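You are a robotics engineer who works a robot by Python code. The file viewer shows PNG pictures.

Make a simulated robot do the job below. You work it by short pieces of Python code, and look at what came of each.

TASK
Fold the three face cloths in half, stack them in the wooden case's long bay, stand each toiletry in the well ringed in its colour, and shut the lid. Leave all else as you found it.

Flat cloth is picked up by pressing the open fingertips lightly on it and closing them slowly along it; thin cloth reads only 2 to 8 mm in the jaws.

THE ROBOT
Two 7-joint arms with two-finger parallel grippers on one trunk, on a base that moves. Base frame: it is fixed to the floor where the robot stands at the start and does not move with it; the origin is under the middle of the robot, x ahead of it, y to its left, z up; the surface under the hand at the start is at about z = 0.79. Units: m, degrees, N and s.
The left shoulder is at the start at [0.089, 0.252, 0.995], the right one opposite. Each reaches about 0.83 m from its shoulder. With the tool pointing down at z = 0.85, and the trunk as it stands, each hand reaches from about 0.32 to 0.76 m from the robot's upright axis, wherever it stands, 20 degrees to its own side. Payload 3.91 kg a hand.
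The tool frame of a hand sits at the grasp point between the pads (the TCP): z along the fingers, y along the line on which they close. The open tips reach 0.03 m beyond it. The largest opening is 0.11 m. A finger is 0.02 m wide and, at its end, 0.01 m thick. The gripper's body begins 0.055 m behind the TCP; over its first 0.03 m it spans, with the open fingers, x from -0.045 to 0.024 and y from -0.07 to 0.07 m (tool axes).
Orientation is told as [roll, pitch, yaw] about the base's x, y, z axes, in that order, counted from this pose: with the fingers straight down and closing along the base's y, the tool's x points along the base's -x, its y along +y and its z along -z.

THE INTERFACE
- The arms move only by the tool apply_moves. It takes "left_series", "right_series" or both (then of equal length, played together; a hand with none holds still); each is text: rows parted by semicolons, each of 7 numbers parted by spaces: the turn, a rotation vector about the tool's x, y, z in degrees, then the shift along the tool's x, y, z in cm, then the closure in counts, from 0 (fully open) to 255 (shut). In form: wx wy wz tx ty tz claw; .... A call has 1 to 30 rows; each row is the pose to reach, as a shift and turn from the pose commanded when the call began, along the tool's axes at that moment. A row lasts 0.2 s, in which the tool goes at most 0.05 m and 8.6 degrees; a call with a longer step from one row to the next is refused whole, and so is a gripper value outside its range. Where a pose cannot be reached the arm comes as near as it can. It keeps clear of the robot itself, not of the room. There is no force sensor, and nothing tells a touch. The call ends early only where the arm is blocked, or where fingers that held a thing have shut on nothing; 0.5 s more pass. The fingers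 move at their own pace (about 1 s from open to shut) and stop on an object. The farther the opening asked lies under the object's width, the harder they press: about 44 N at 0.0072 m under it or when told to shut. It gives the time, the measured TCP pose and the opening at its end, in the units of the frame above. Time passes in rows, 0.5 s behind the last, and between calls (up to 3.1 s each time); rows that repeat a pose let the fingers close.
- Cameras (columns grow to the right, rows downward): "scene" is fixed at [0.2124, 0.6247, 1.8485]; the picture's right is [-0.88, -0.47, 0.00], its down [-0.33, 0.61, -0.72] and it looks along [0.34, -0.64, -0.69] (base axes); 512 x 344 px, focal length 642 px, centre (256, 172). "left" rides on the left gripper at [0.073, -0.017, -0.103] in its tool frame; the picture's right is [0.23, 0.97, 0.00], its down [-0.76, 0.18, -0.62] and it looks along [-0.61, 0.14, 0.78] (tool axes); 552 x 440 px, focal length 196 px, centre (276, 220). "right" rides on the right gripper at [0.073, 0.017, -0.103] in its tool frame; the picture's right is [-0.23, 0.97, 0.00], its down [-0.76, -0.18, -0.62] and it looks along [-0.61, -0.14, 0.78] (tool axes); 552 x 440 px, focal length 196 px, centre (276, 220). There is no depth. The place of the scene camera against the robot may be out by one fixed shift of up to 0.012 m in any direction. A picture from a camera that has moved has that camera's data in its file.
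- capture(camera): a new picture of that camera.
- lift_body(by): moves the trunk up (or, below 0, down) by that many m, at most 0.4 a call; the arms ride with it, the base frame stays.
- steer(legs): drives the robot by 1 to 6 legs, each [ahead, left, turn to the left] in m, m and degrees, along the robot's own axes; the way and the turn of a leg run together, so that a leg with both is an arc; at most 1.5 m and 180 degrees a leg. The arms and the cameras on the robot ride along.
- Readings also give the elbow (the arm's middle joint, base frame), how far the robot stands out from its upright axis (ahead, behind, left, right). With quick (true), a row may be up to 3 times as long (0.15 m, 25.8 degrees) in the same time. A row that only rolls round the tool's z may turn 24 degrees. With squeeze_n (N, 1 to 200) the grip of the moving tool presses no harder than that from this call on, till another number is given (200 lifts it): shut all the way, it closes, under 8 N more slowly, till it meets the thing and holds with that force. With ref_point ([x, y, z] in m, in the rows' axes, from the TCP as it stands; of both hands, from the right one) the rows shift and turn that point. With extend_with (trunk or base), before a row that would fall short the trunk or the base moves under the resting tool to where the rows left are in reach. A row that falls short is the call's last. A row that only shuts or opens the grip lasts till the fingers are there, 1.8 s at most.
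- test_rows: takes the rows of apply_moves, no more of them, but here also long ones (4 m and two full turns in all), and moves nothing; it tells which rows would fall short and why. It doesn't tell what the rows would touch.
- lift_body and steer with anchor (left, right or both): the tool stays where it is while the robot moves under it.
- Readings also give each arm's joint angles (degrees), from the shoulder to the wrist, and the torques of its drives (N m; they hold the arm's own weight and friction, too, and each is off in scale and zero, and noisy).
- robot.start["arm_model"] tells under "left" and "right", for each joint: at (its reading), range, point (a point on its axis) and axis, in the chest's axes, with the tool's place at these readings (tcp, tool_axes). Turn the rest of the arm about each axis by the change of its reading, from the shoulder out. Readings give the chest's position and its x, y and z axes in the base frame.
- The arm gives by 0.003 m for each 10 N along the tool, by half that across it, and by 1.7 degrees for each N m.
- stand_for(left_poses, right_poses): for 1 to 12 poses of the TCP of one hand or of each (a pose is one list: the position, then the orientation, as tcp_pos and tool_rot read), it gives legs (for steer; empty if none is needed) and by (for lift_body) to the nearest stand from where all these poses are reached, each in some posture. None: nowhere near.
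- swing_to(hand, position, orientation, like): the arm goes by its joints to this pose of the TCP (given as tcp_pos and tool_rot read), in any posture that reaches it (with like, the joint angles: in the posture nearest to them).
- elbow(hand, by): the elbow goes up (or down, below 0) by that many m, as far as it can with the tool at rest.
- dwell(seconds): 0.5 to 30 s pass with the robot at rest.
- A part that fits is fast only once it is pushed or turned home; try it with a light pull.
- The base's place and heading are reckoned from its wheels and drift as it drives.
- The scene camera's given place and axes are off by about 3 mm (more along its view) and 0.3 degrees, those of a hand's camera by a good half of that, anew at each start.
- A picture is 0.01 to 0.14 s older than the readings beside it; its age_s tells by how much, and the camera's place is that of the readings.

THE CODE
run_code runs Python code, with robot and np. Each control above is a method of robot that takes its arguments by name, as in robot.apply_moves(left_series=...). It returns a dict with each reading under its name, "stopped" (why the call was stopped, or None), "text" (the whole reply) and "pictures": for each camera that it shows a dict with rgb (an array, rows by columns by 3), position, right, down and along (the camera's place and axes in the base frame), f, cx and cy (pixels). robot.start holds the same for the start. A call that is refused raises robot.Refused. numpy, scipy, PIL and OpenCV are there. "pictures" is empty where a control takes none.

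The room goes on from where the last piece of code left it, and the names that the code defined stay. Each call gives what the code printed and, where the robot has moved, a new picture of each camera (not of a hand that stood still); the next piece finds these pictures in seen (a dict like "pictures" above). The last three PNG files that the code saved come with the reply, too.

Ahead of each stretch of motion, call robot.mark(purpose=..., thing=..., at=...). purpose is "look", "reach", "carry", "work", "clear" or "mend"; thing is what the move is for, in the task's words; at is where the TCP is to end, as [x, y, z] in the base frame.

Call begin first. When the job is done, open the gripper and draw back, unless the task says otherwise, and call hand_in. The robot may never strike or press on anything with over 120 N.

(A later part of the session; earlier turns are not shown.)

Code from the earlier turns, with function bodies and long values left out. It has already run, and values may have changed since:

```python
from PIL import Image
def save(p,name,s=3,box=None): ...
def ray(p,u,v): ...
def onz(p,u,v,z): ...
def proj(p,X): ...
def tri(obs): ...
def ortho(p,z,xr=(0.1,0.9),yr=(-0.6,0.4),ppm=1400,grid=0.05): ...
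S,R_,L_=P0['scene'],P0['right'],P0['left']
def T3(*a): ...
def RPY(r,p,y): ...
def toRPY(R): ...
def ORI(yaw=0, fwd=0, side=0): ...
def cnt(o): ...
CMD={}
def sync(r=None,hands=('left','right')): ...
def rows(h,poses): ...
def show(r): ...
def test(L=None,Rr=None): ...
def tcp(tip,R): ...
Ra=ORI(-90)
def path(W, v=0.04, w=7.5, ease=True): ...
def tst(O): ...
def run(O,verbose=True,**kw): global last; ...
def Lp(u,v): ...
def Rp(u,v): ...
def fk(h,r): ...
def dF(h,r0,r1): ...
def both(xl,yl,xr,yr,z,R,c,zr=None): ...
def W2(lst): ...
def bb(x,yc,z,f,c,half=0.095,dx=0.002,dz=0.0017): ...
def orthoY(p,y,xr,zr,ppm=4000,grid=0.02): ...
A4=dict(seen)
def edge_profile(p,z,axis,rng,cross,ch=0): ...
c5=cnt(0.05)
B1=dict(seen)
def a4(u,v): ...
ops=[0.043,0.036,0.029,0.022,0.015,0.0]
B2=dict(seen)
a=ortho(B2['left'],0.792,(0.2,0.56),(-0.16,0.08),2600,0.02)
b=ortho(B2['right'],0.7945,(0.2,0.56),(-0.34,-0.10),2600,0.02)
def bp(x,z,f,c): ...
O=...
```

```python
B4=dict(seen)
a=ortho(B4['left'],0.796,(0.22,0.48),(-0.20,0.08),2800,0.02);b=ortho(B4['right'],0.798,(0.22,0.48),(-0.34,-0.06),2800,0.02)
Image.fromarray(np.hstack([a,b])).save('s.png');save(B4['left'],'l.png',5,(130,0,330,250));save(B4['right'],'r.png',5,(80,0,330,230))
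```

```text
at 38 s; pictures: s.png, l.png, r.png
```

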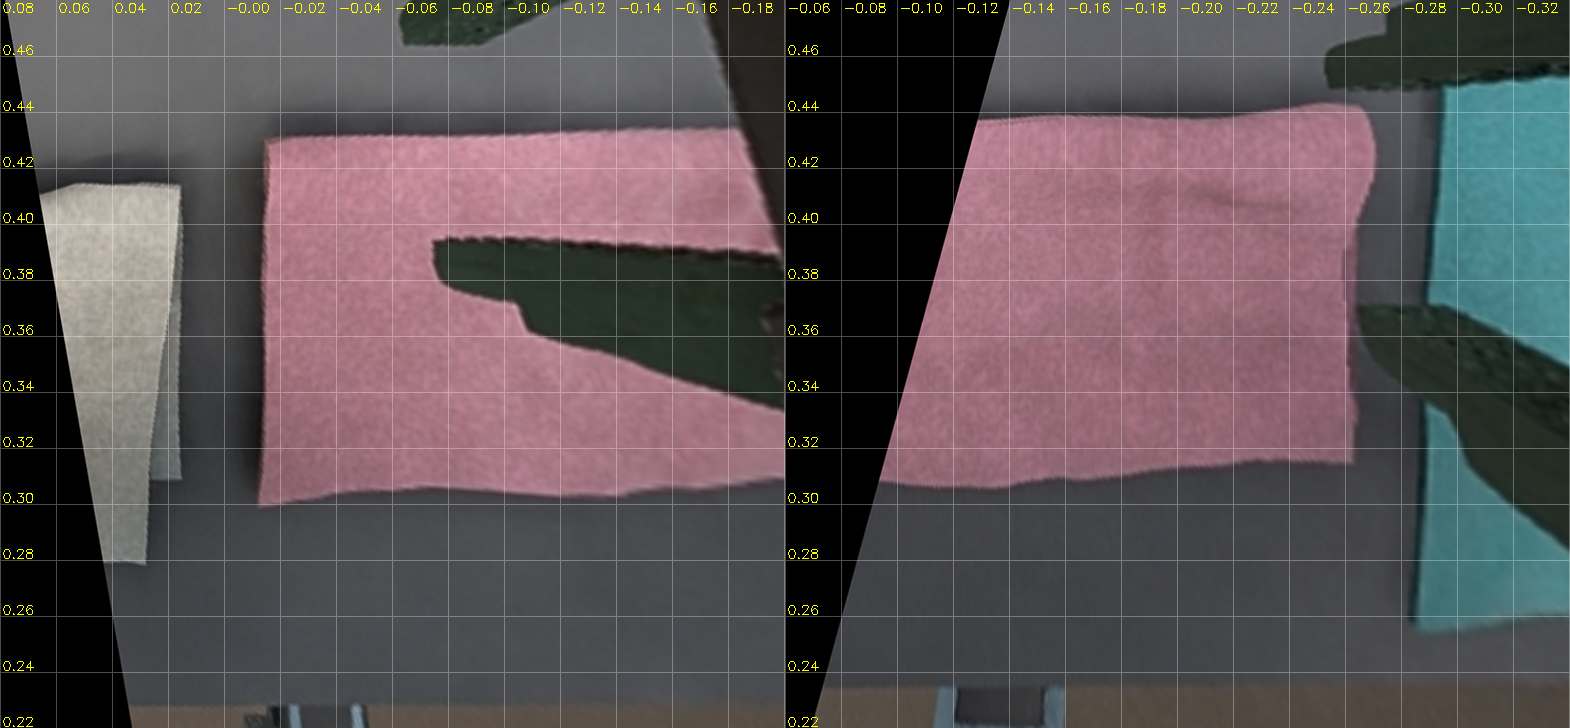

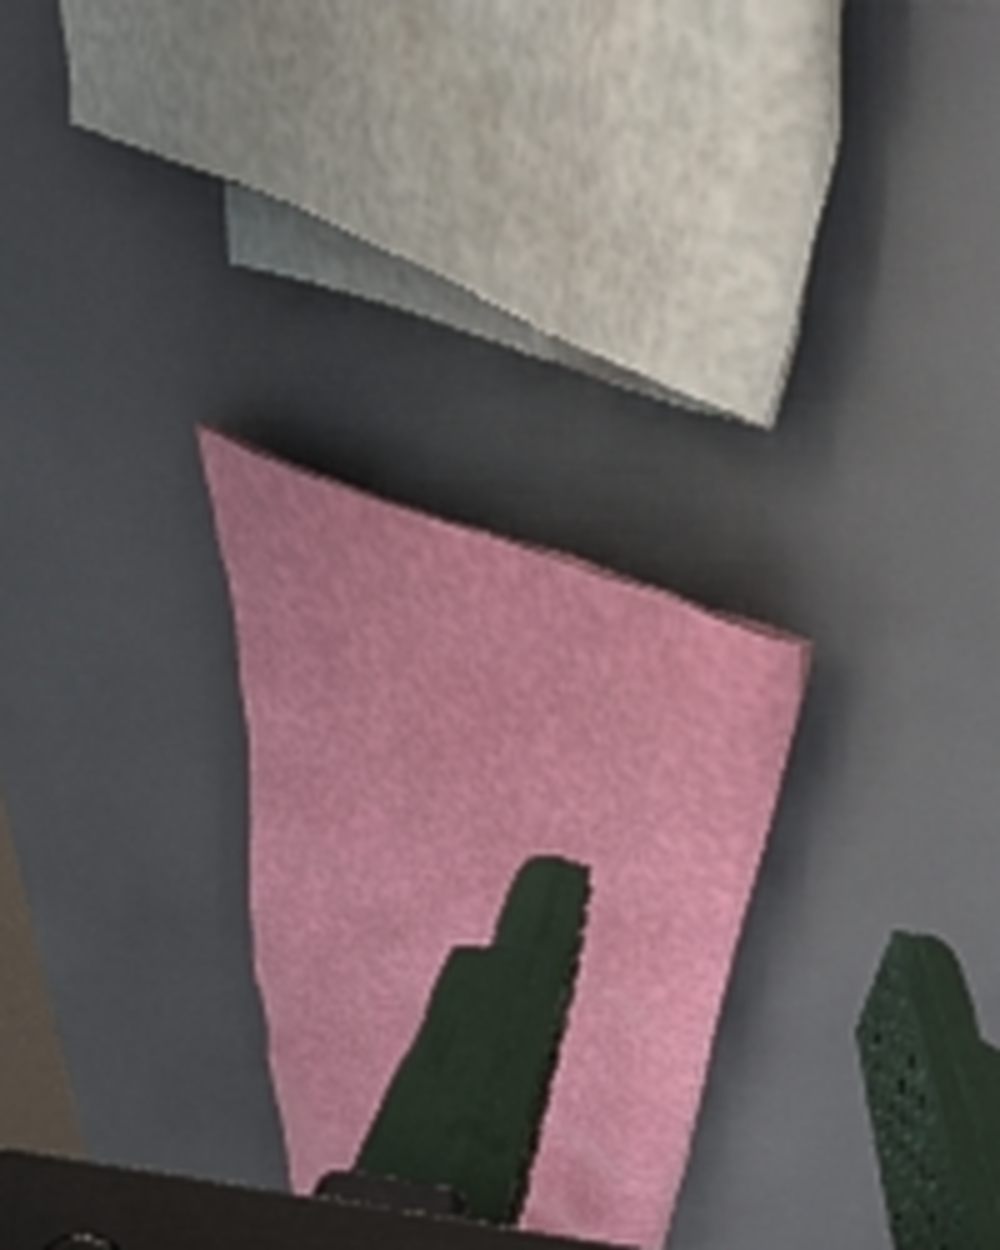

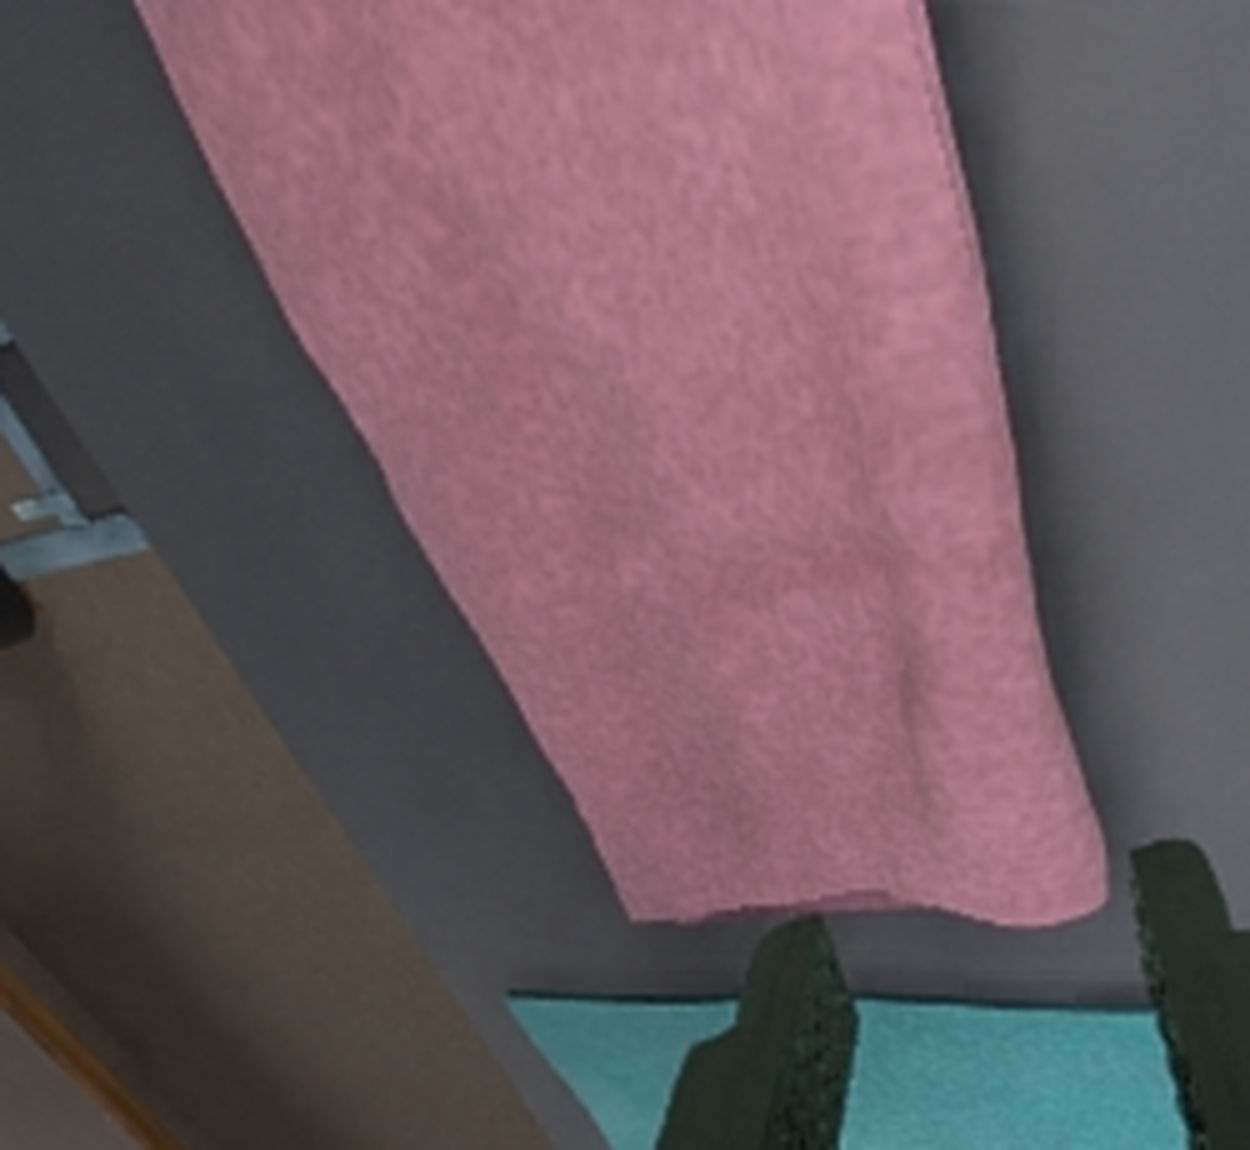

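```python
def pose6(t): return list(np.round(t[0],4))+list(np.round(toRPY(t[1]),2))
def stand(lst):
    W=W2(lst);r=robot.stand_for(left_poses=[pose6(t) for t in W['left']],right_poses=[pose6(t) for t in W['right']]);print(r['text'])
stand([bb(0.371,-0.42,0.79,0,0),bb(0.371,-0.42,0.85,0,0),bb(0.42,-0.42,0.95,10,0)])
ims=[ortho(p,0.0,(-0.9,0.9),(-1.5,0.7),350,0.2) for p in (B4['left'],B4['right'],B1['right'],R_)]
Image.fromarray(np.vstack([np.hstack(ims[:2]),np.hstack(ims[2:])])).save('s.png')
save(B4['left'],'l.png',5,(0,0,200,400));save(B4['right'],'r.png',4,(0,0,240,440))
```

```text
legs: [[0.0, -0.225, 0.0]]
by: 0.0
at 38 s; pictures: scene, s.png, l.png, r.png
```

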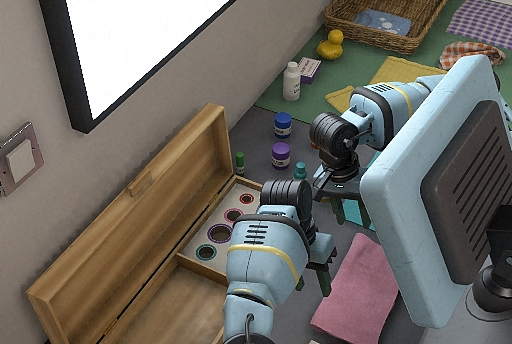

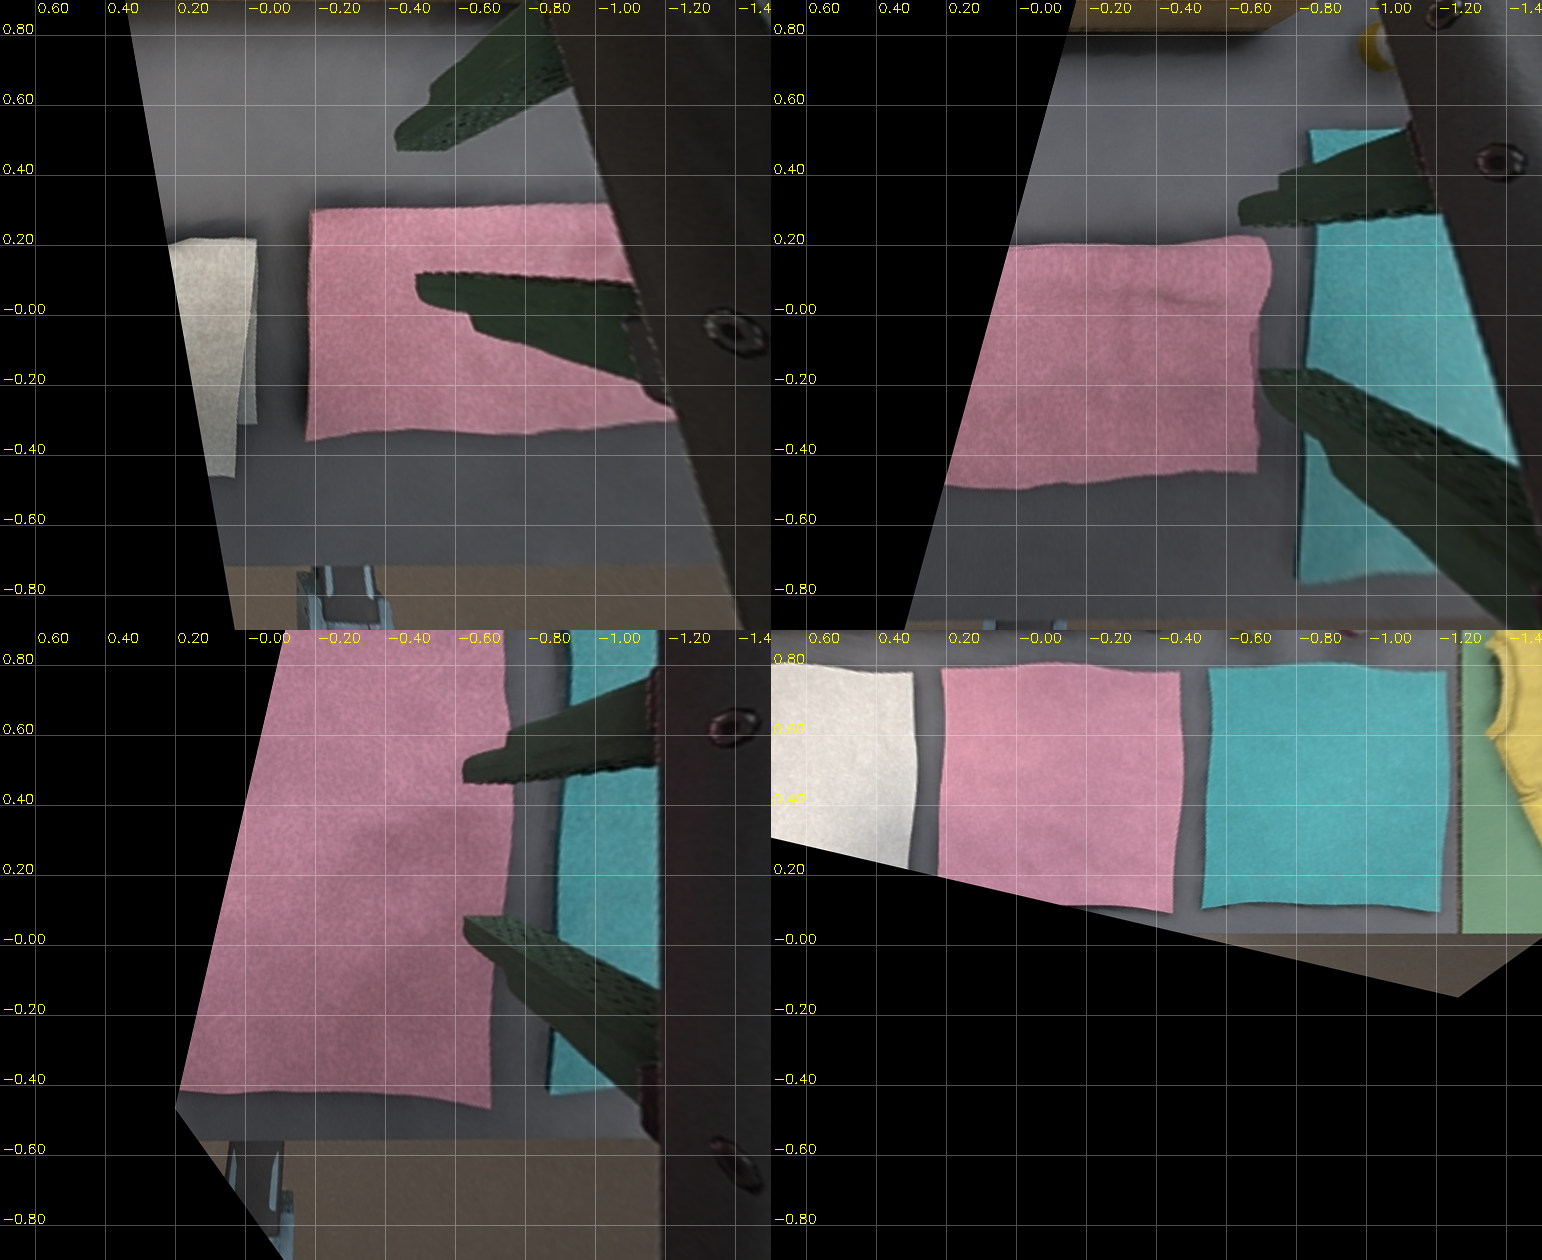

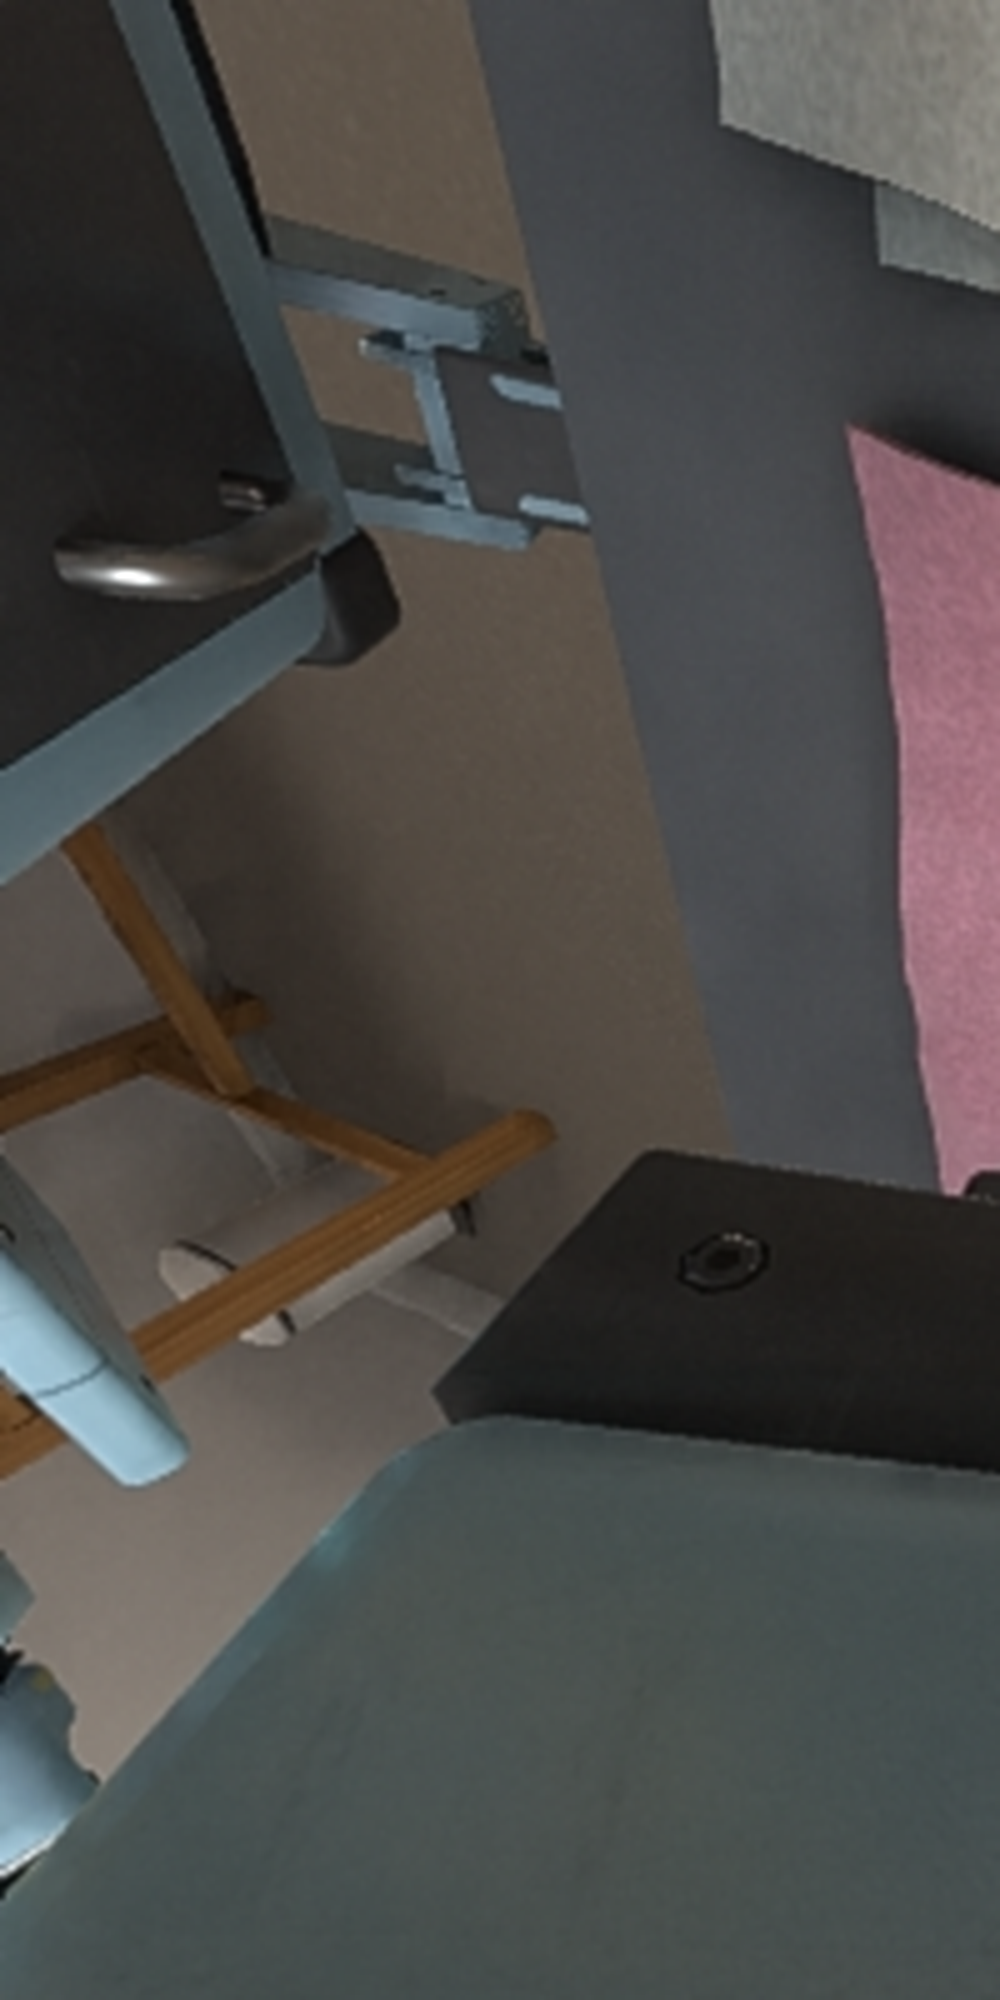

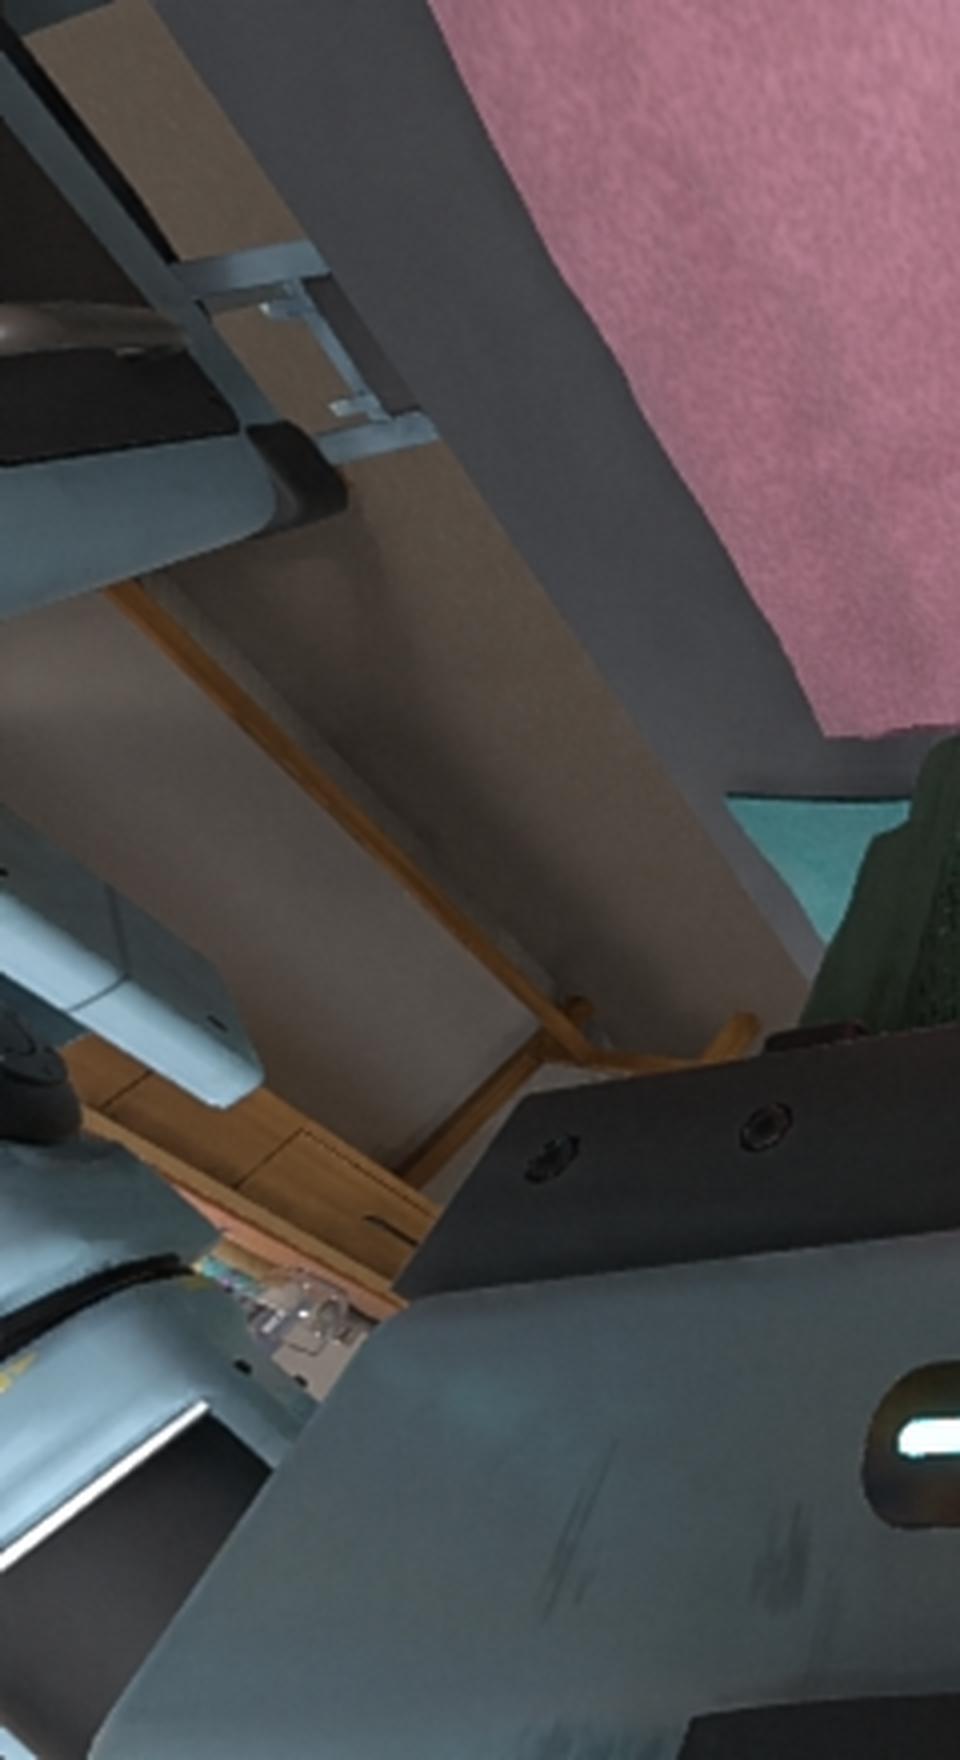

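```python
robot.mark(purpose="reach",thing="teal face cloth",at=[0.371,-0.42,0.856])
r=robot.steer(legs=[[0,-0.26,0]]);last=r;show(r);sync(r)
if not r['stopped']:
    O=path(W2([bb(0.371,-0.422,0.826,0,c5)]),v=0.025)
    t=tst(O)
    if t.get('every row is in reach') is not None or 'every row is in reach' in t['text']:
        r=run(O);r_prev=r
```

```text
stopped None
clock 41.0
left_tcp_pos [0.4499, -0.306, 0.8885]
left_tool_rot [-17.0, 0.3, -90.3]
left_opening 0.045
left_joint angles [133.7, 4.7, -86.9, 83.5, 114.1, -97.7, -8.9]
left_joint torques [17.82, 0.62, 8.28, -0.57, 0.23, -0.12, -0.12]
right_tcp_pos [0.4467, -0.4961, 0.8909]
right_tool_rot [-17.1, 0.2, -90.3]
right_opening 0.045
right_joint angles [145.1, 48.8, -101.1, 108.7, -62.3, 98.0, -30.5]
right_joint torques [16.51, -2.19, 7.01, -1.64, 0.34, 0.02, -0.04]
robot x, y, heading [-0.0038, -0.2577, -0.3]
chest position [0.0725, -0.2584, 1.0073]
rows 5
every row is in reach
left tcp [0.3703, -0.3262, 0.8563] err mm [0.3 0.8 0.3] rot [-0.1, -0.3, -90.0] open 0.0481 
   q [137.2, 3.0, -90.9, 107.3, 100.7, -86.1, 14.3] tau [15.08, 0.63, 8.64, -0.78, -0.08, -0.05, -0.03]
right tcp [0.3714, -0.516, 0.8584] err mm [-0.6  1.   0.7] rot [0.2, 0.0, -90.2] open 0.0481 
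   q [146.1, 64.6, -100.7, 137.6, -78.8, 88.7, -18.1] tau [11.39, -3.3, 5.83, -1.74, 0.16, 0.0, -0.1]
at 42 s; pictures: scene, right, left
```

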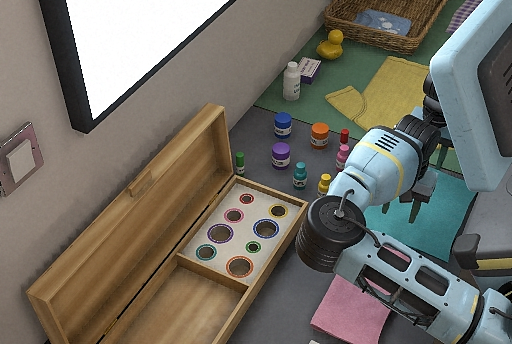

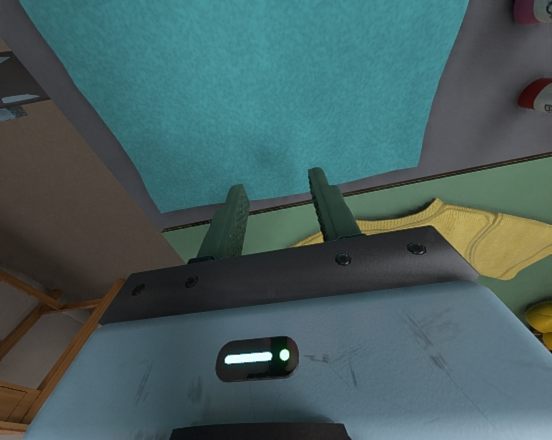

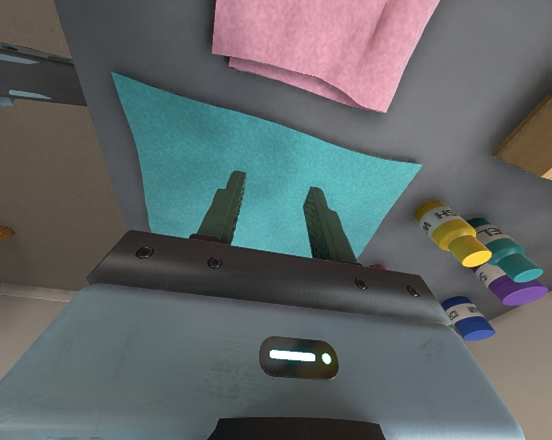

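```python
C1=dict(seen)
a=ortho(C1['left'],0.792,(0.2,0.56),(-0.44,-0.20),2600,0.02);b=ortho(C1['right'],0.7945,(0.2,0.56),(-0.62,-0.38),2600,0.02)
Image.fromarray(np.hstack([a,b])).save('s.png')
```

```text
at 42 s; pictures: s.png
```

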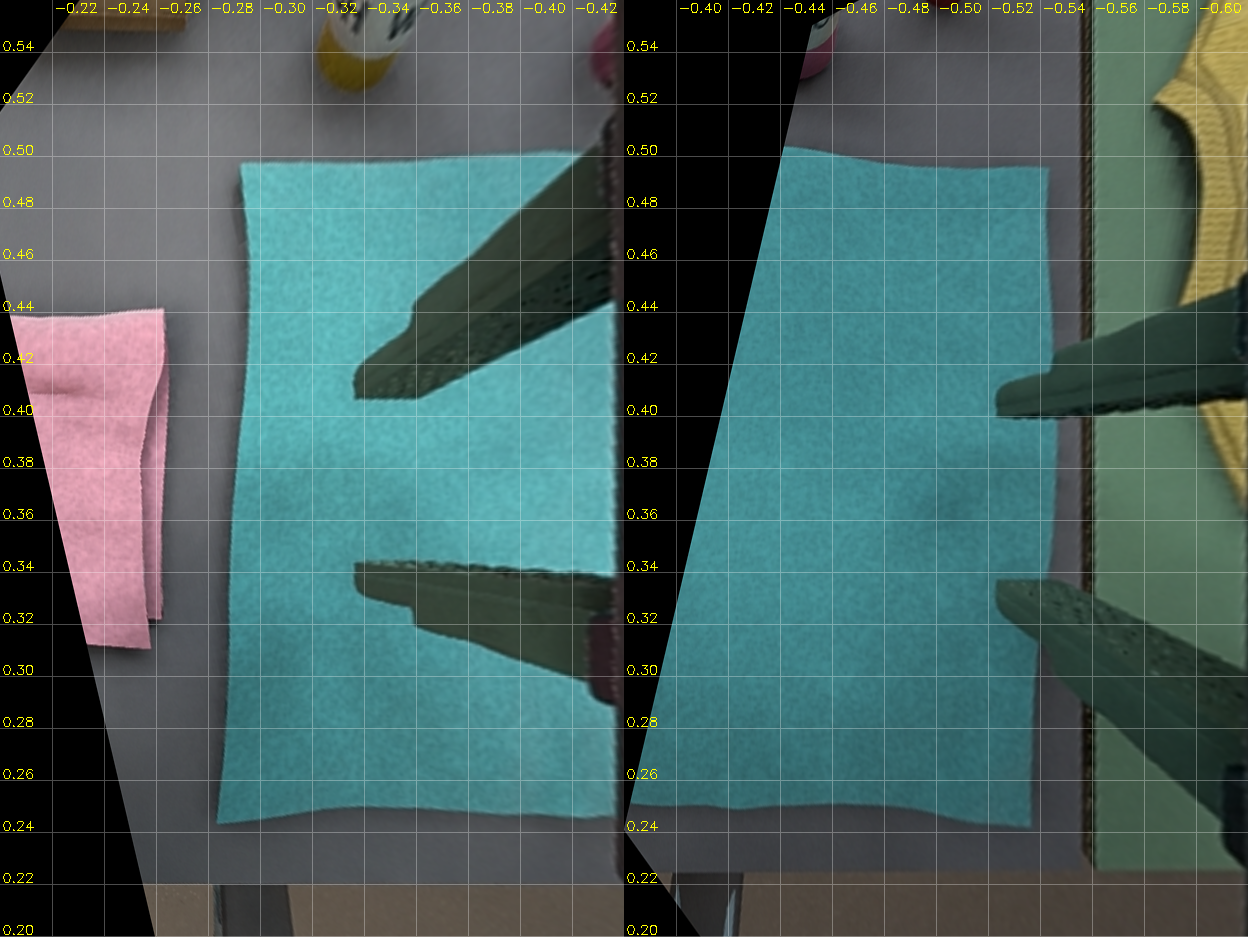

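```python
robot.mark(purpose="reach",thing="teal face cloth",at=[0.373,-0.419,0.821])
O=path(W2([both(0.374,-0.324,0.372,-0.514,0.800,Ra,c5,zr=0.803),both(0.374,-0.324,0.372,-0.514,0.7885,Ra,c5,zr=0.791)]),v=[0.02,0.005])
r=run(O)
for h in ('left','right'): print(h,dF(h,r_prev,r))
e=[r[h+'_tcp_pos'][2]-CMD[h][0][2] for h in ('left','right')]
if min(e)>0.0007 and max(e)<0.003:
    robot.mark(purpose="work",thing="teal face cloth",at=[0.373,-0.419,0.821])
    O=W2([both(0.374,-0.324,0.372,-0.514,0.7885,Ra,cnt(o),zr=0.791) for o in ops])
    r=run(O)
```

```text
left tcp [0.3741, -0.323, 0.8205] err mm [0.1 1.  2. ] rot [0.0, -0.3, -90.1] open 0.0481 
   q [133.8, 3.4, -94.2, 108.0, 96.3, -83.7, 14.3] tau [13.89, -0.14, 7.16, -0.69, 0.04, 0.03, -0.14]
right tcp [0.3716, -0.5131, 0.8225] err mm [-0.4  0.9  1.5] rot [0.1, -0.1, -90.1] open 0.0481 
   q [142.8, 63.8, -104.9, 138.3, -85.0, 84.7, -17.0] tau [10.78, -3.0, 4.69, -0.76, 0.09, -0.29, -0.02]
left [0.3351 1.0083 4.6815]
right [1.9486 0.1616 2.0308]
left tcp [0.3729, -0.3235, 0.8202] err mm [-1.1  0.5  1.7] rot [0.1, -0.4, -90.0] open 0.0061 
   q [133.8, 3.3, -94.2, 108.2, 96.1, -83.7, 14.7] tau [14.3, 1.0, 7.03, -0.96, -0.25, -0.25, -0.12]
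right tcp [0.3722, -0.513, 0.823] err mm [0.2 1.  2. ] rot [0.5, 0.0, -90.0] open 0.0084 
   q [142.7, 63.9, -104.7, 138.4, -85.3, 84.6, -17.0] tau [10.16, -2.4, 4.1, -0.21, 0.28, 0.09, -0.05]
at 51 s; pictures: scene, right, left
```

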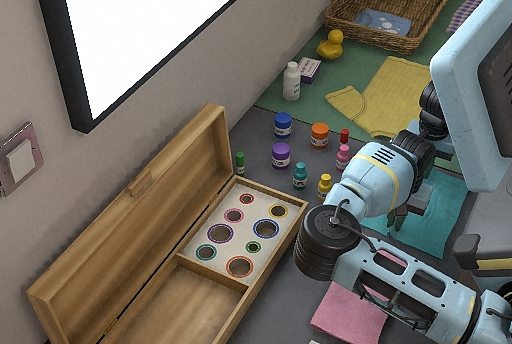

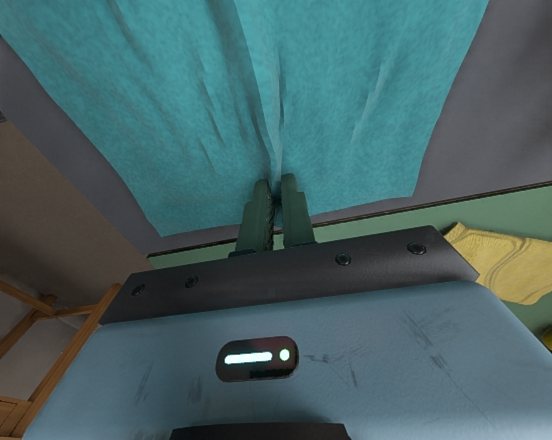

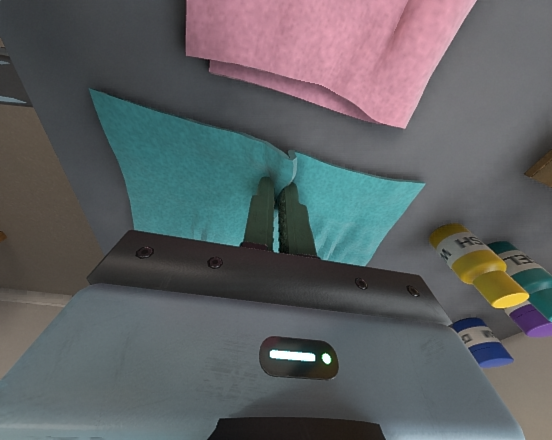

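```python
C2=dict(seen)
a=ortho(C2['left'],0.792,(0.2,0.56),(-0.44,-0.20),2600,0.02);b=ortho(C2['right'],0.7945,(0.2,0.56),(-0.62,-0.38),2600,0.02)
Image.fromarray(np.hstack([a,b])).save('s.png')
ims=[ortho(p,0.830,(0.52,0.80),(-0.31,0.31),2200,0.02) for p in (L_,R_)]
Image.fromarray(np.vstack(ims)).save('l.png')
ims=[ortho(p,0.830,(0.52,0.80),(-0.31,0.31),2200,0.02) for p in (A4['left'],B4['left'],C1['scene'])]
Image.fromarray(np.vstack(ims)).save('r.png')
```

```text
at 51 s; pictures: s.png, l.png, r.png
```

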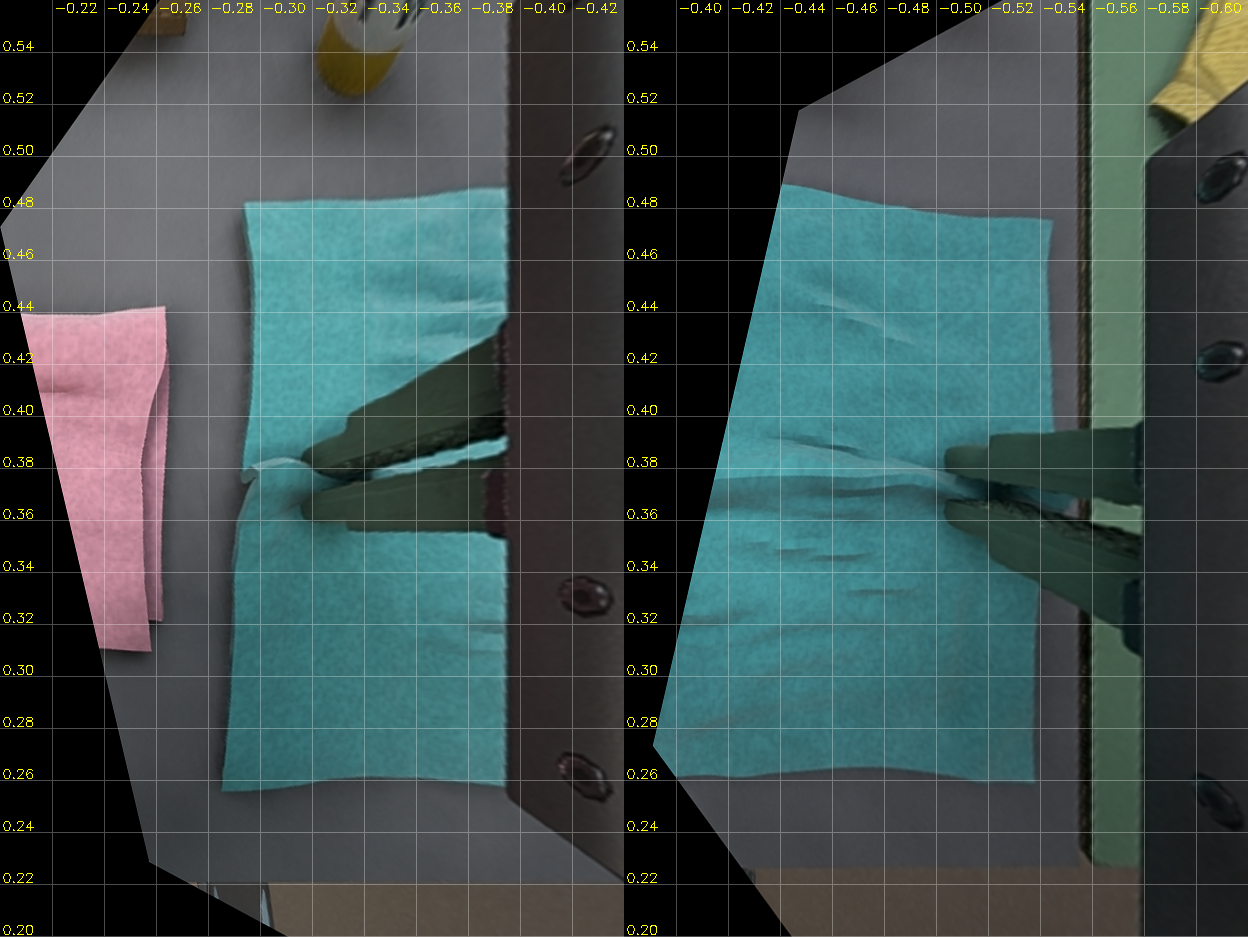

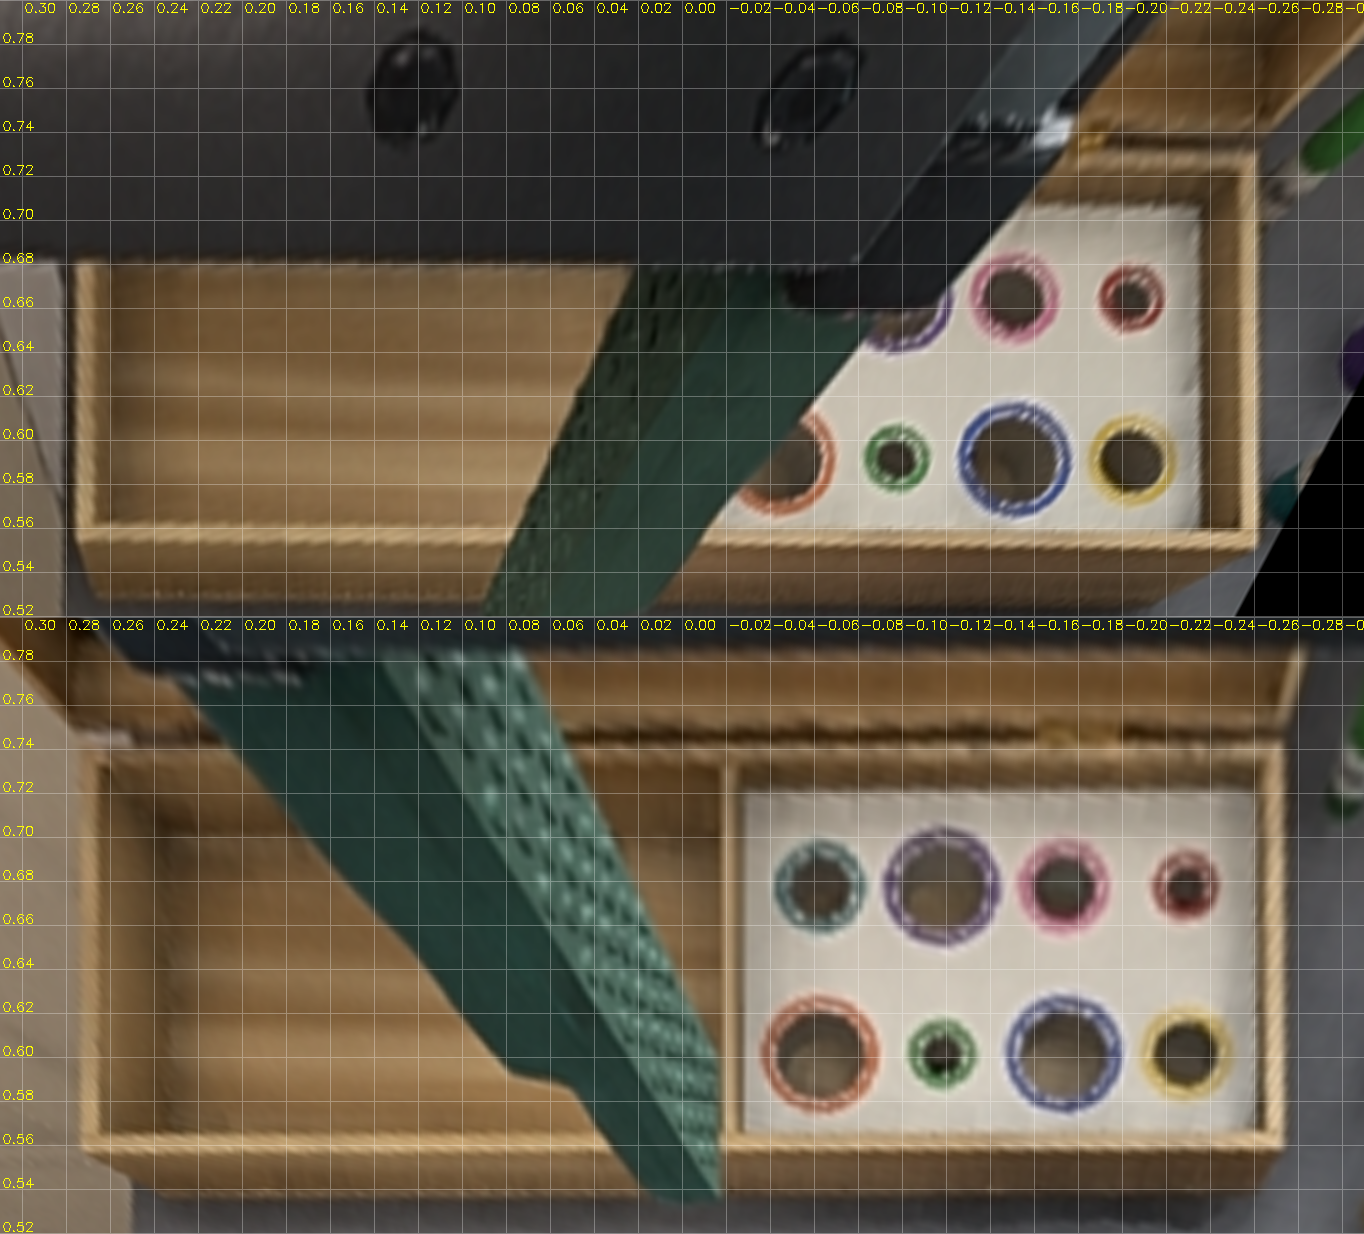

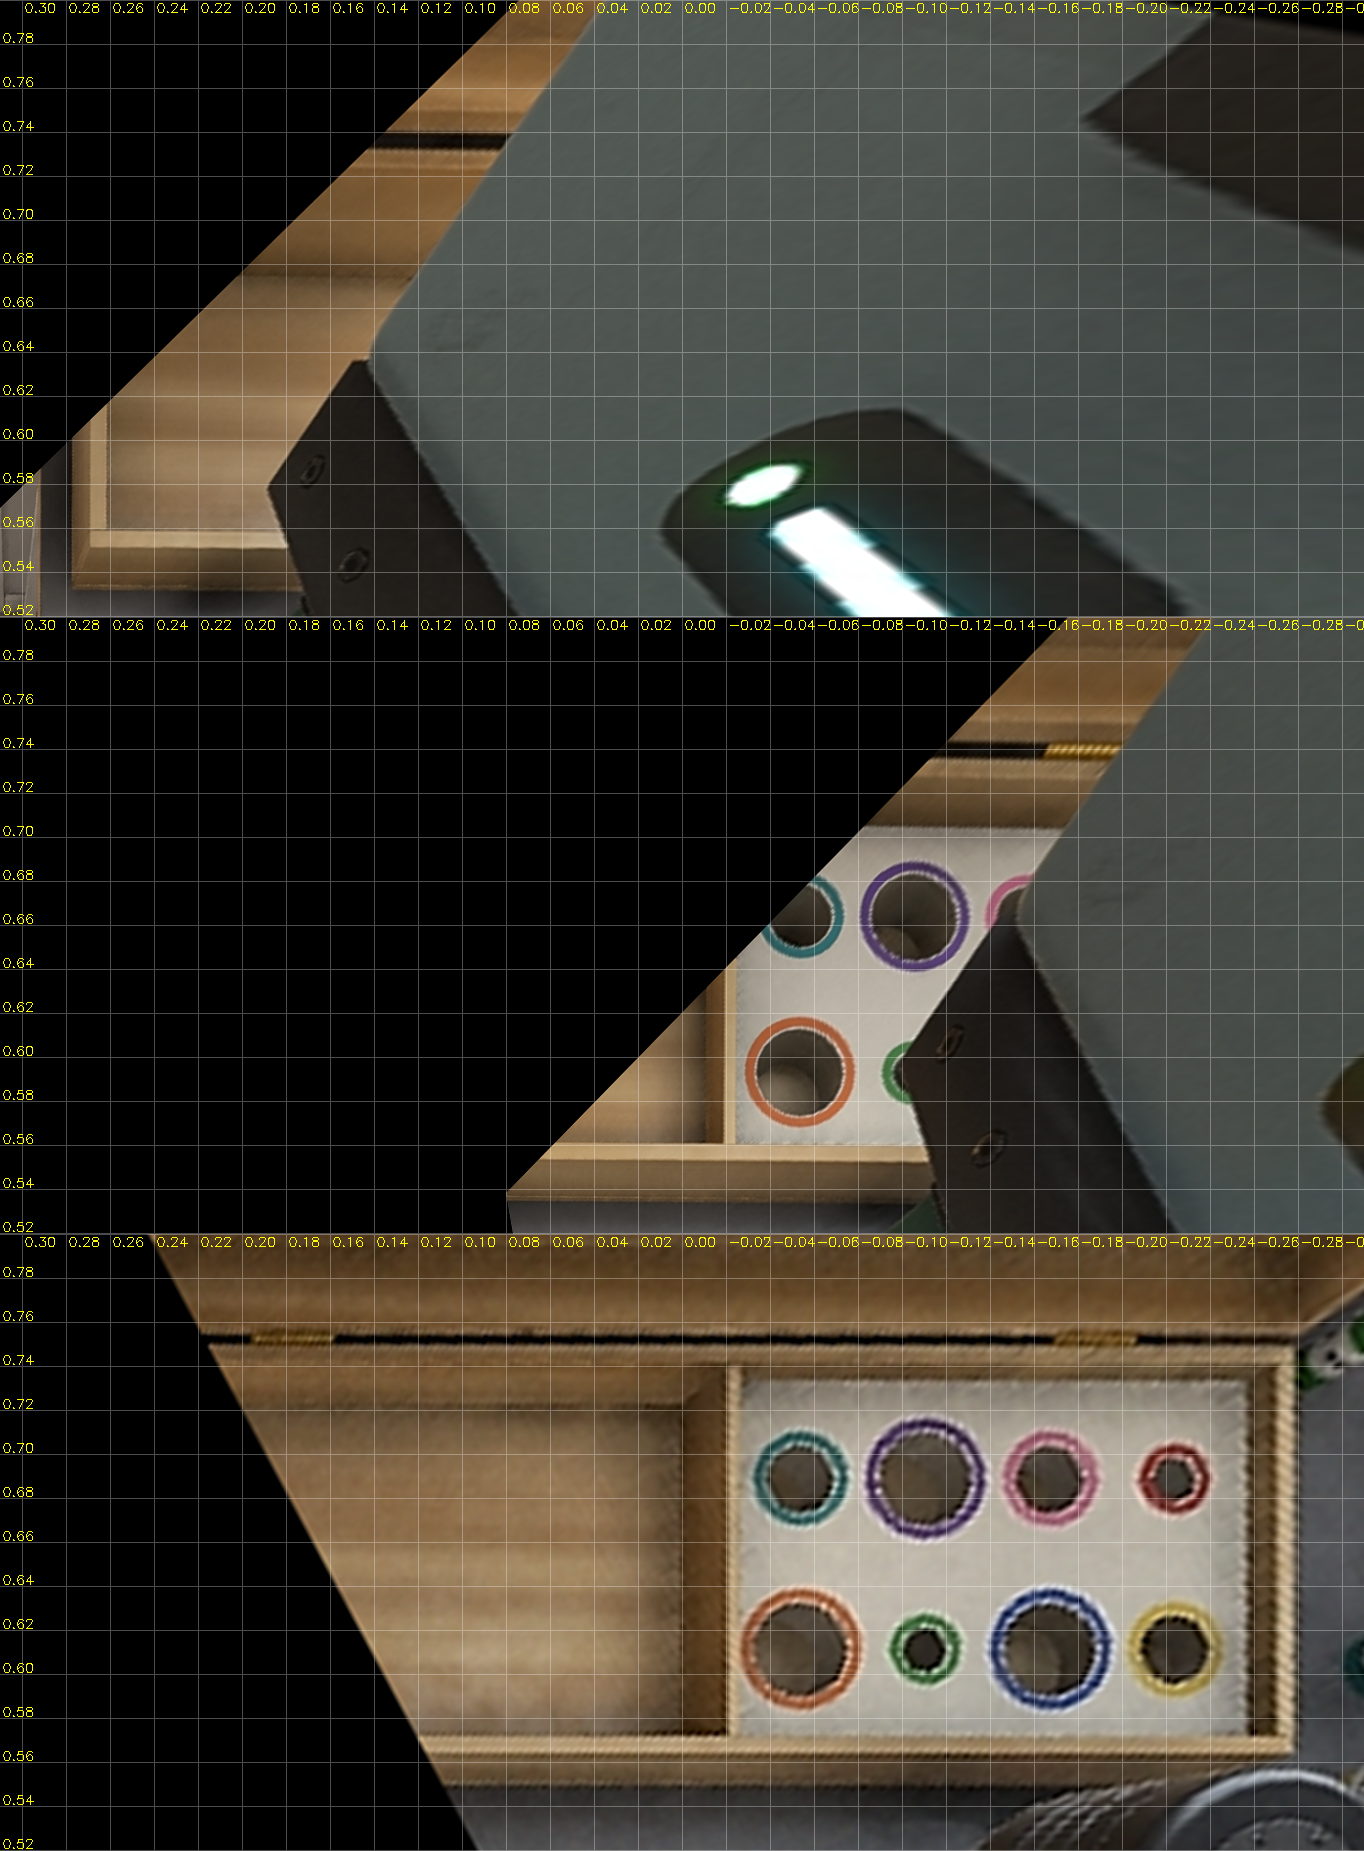

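```python
robot.mark(purpose="work",thing="teal face cloth",at=[0.43,-0.419,0.995])
def bt(x,z,f,c,yc=-0.419): return bb(x,yc,z,f,c,dx=-0.002,dz=0.0025)
O=path(W2([bt(0.374,0.84,0,255),bt(0.385,0.92,0,255),bt(0.44,0.968,5,255)]),v=0.024)
tst(O);r=run(O)
if min(r['left_opening'],r['right_opening'])>0.002:
    robot.mark(purpose="carry",thing="teal face cloth",at=[0.70,0.124,0.98])
    r=robot.steer(legs=[[0,0.26,0]]);last=r;show(r);sync(r)
```

```text
rows 10
every row is in reach
left tcp [0.4382, -0.323, 0.9983] err mm [-0.2  1.   0.4] rot [4.9, 0.0, -90.0] open 0.0057 
   q [148.3, 2.7, -81.4, 89.4, 107.6, -99.3, -0.2] tau [16.0, 2.93, 7.71, -1.81, -0.21, -0.31, -0.04]
right tcp [0.436, -0.5135, 1.0012] err mm [-0.4  0.5  0.8] rot [4.9, 0.0, -90.0] open 0.0042 
   q [154.8, 55.5, -88.2, 117.2, -67.7, 102.5, -26.0] tau [14.05, -2.69, 5.89, -2.77, -0.26, 0.08, 0.02]
stopped None
clock 56.8
left_tcp_pos [0.441, -0.0617, 0.9983]
left_tool_rot [4.9, -0.1, -90.0]
left_opening 0.0057
left_joint angles [148.3, 2.7, -81.4, 89.3, 107.5, -99.3, -0.2]
left_joint torques [15.37, 2.63, 7.64, -2.08, -0.14, -0.3, -0.11]
right_tcp_pos [0.439, -0.2514, 1.0007]
right_tool_rot [4.9, -0.1, -90.1]
right_opening 0.0042
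right_joint angles [154.7, 55.5, -88.3, 117.2, -67.8, 102.5, -26.0]
right_joint torques [13.83, -2.98, 6.2, -3.07, -0.23, 0.14, 0.0]
robot x, y, heading [0.0033, 0.004, -0.4]
chest position [0.0753, 0.0043, 1.0077]
at 57 s; pictures: scene, right, left
```

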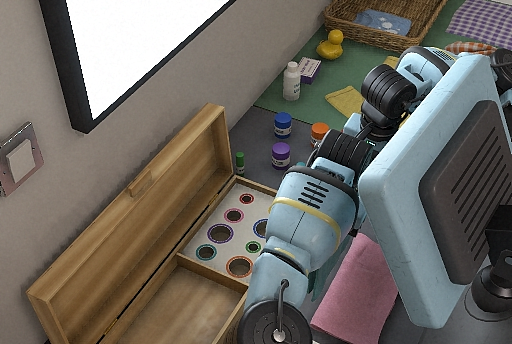

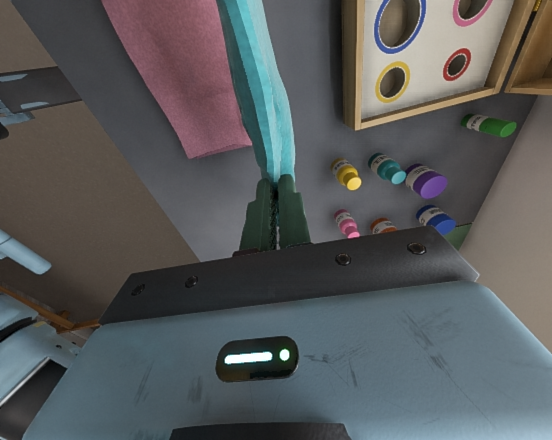

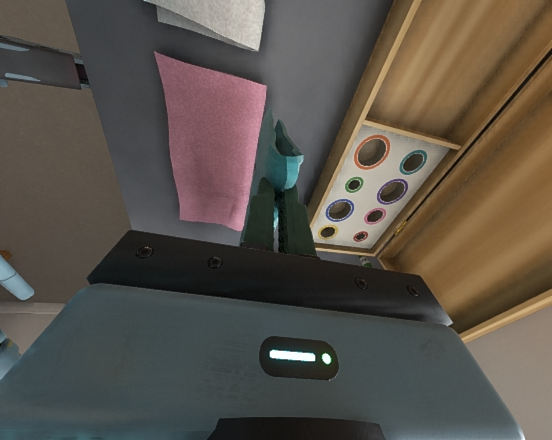

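```python
C3=dict(seen)
save(C3['left'],'l.png',4,(250,0,552,360));save(C3['scene'],'s.png',5,(10,90,250,344))
sc=C3['scene']
# lid rim corners in scene picture, at known y planes
def ony(p,u,v,y):
    o,d=ray(p,u,v); return o+d*(y-o[1])/d[1]
print('lid top right inner',ony(sc,670/3,320/3,-0.280),'outer',ony(sc,627/3,309/3,-0.280))
print('lid top left inner',ony(sc,143/3,903/3,0.270),'outer',ony(sc,80/3,878/3,0.270))
print('hinge right',ony(sc,702/3,524/3,-0.280))
for u,v in ((456,333),(551,291),(460,343),(551,302)):
    o,d=ray(C3['left'],u,v);print(u,v,o+d*(0.755-o[0])/d[0])
def by(x,z,f,c,yc=0.124): return bb(x,yc,z,f,c,dx=-0.002,dz=0.0025)
O=path(W2([by(0.55,0.972,15,255,0.05),by(0.66,0.968,28,255,0.120),by(0.712,0.945,32,255)]),v=[0.035,0.03,0.018])
tst(O)
```

```text
lid top right inner [ 0.7732 -0.28    1.0153] outer [ 0.8083 -0.28    1.0121]
lid top left inner [0.7649 0.27   1.0213] outer [0.81   0.27   1.0131]
hinge right [ 0.7527 -0.28    0.8264]
456 333 [ 0.755  -0.2341  1.0072]
551 291 [ 0.755  -0.1098  1.013 ]
460 343 [ 0.755  -0.2386  1.019 ]
551 302 [ 0.755  -0.1182  1.0208]
rows 15
every row is in reach
at 57 s; pictures: scene, l.png, s.png
```

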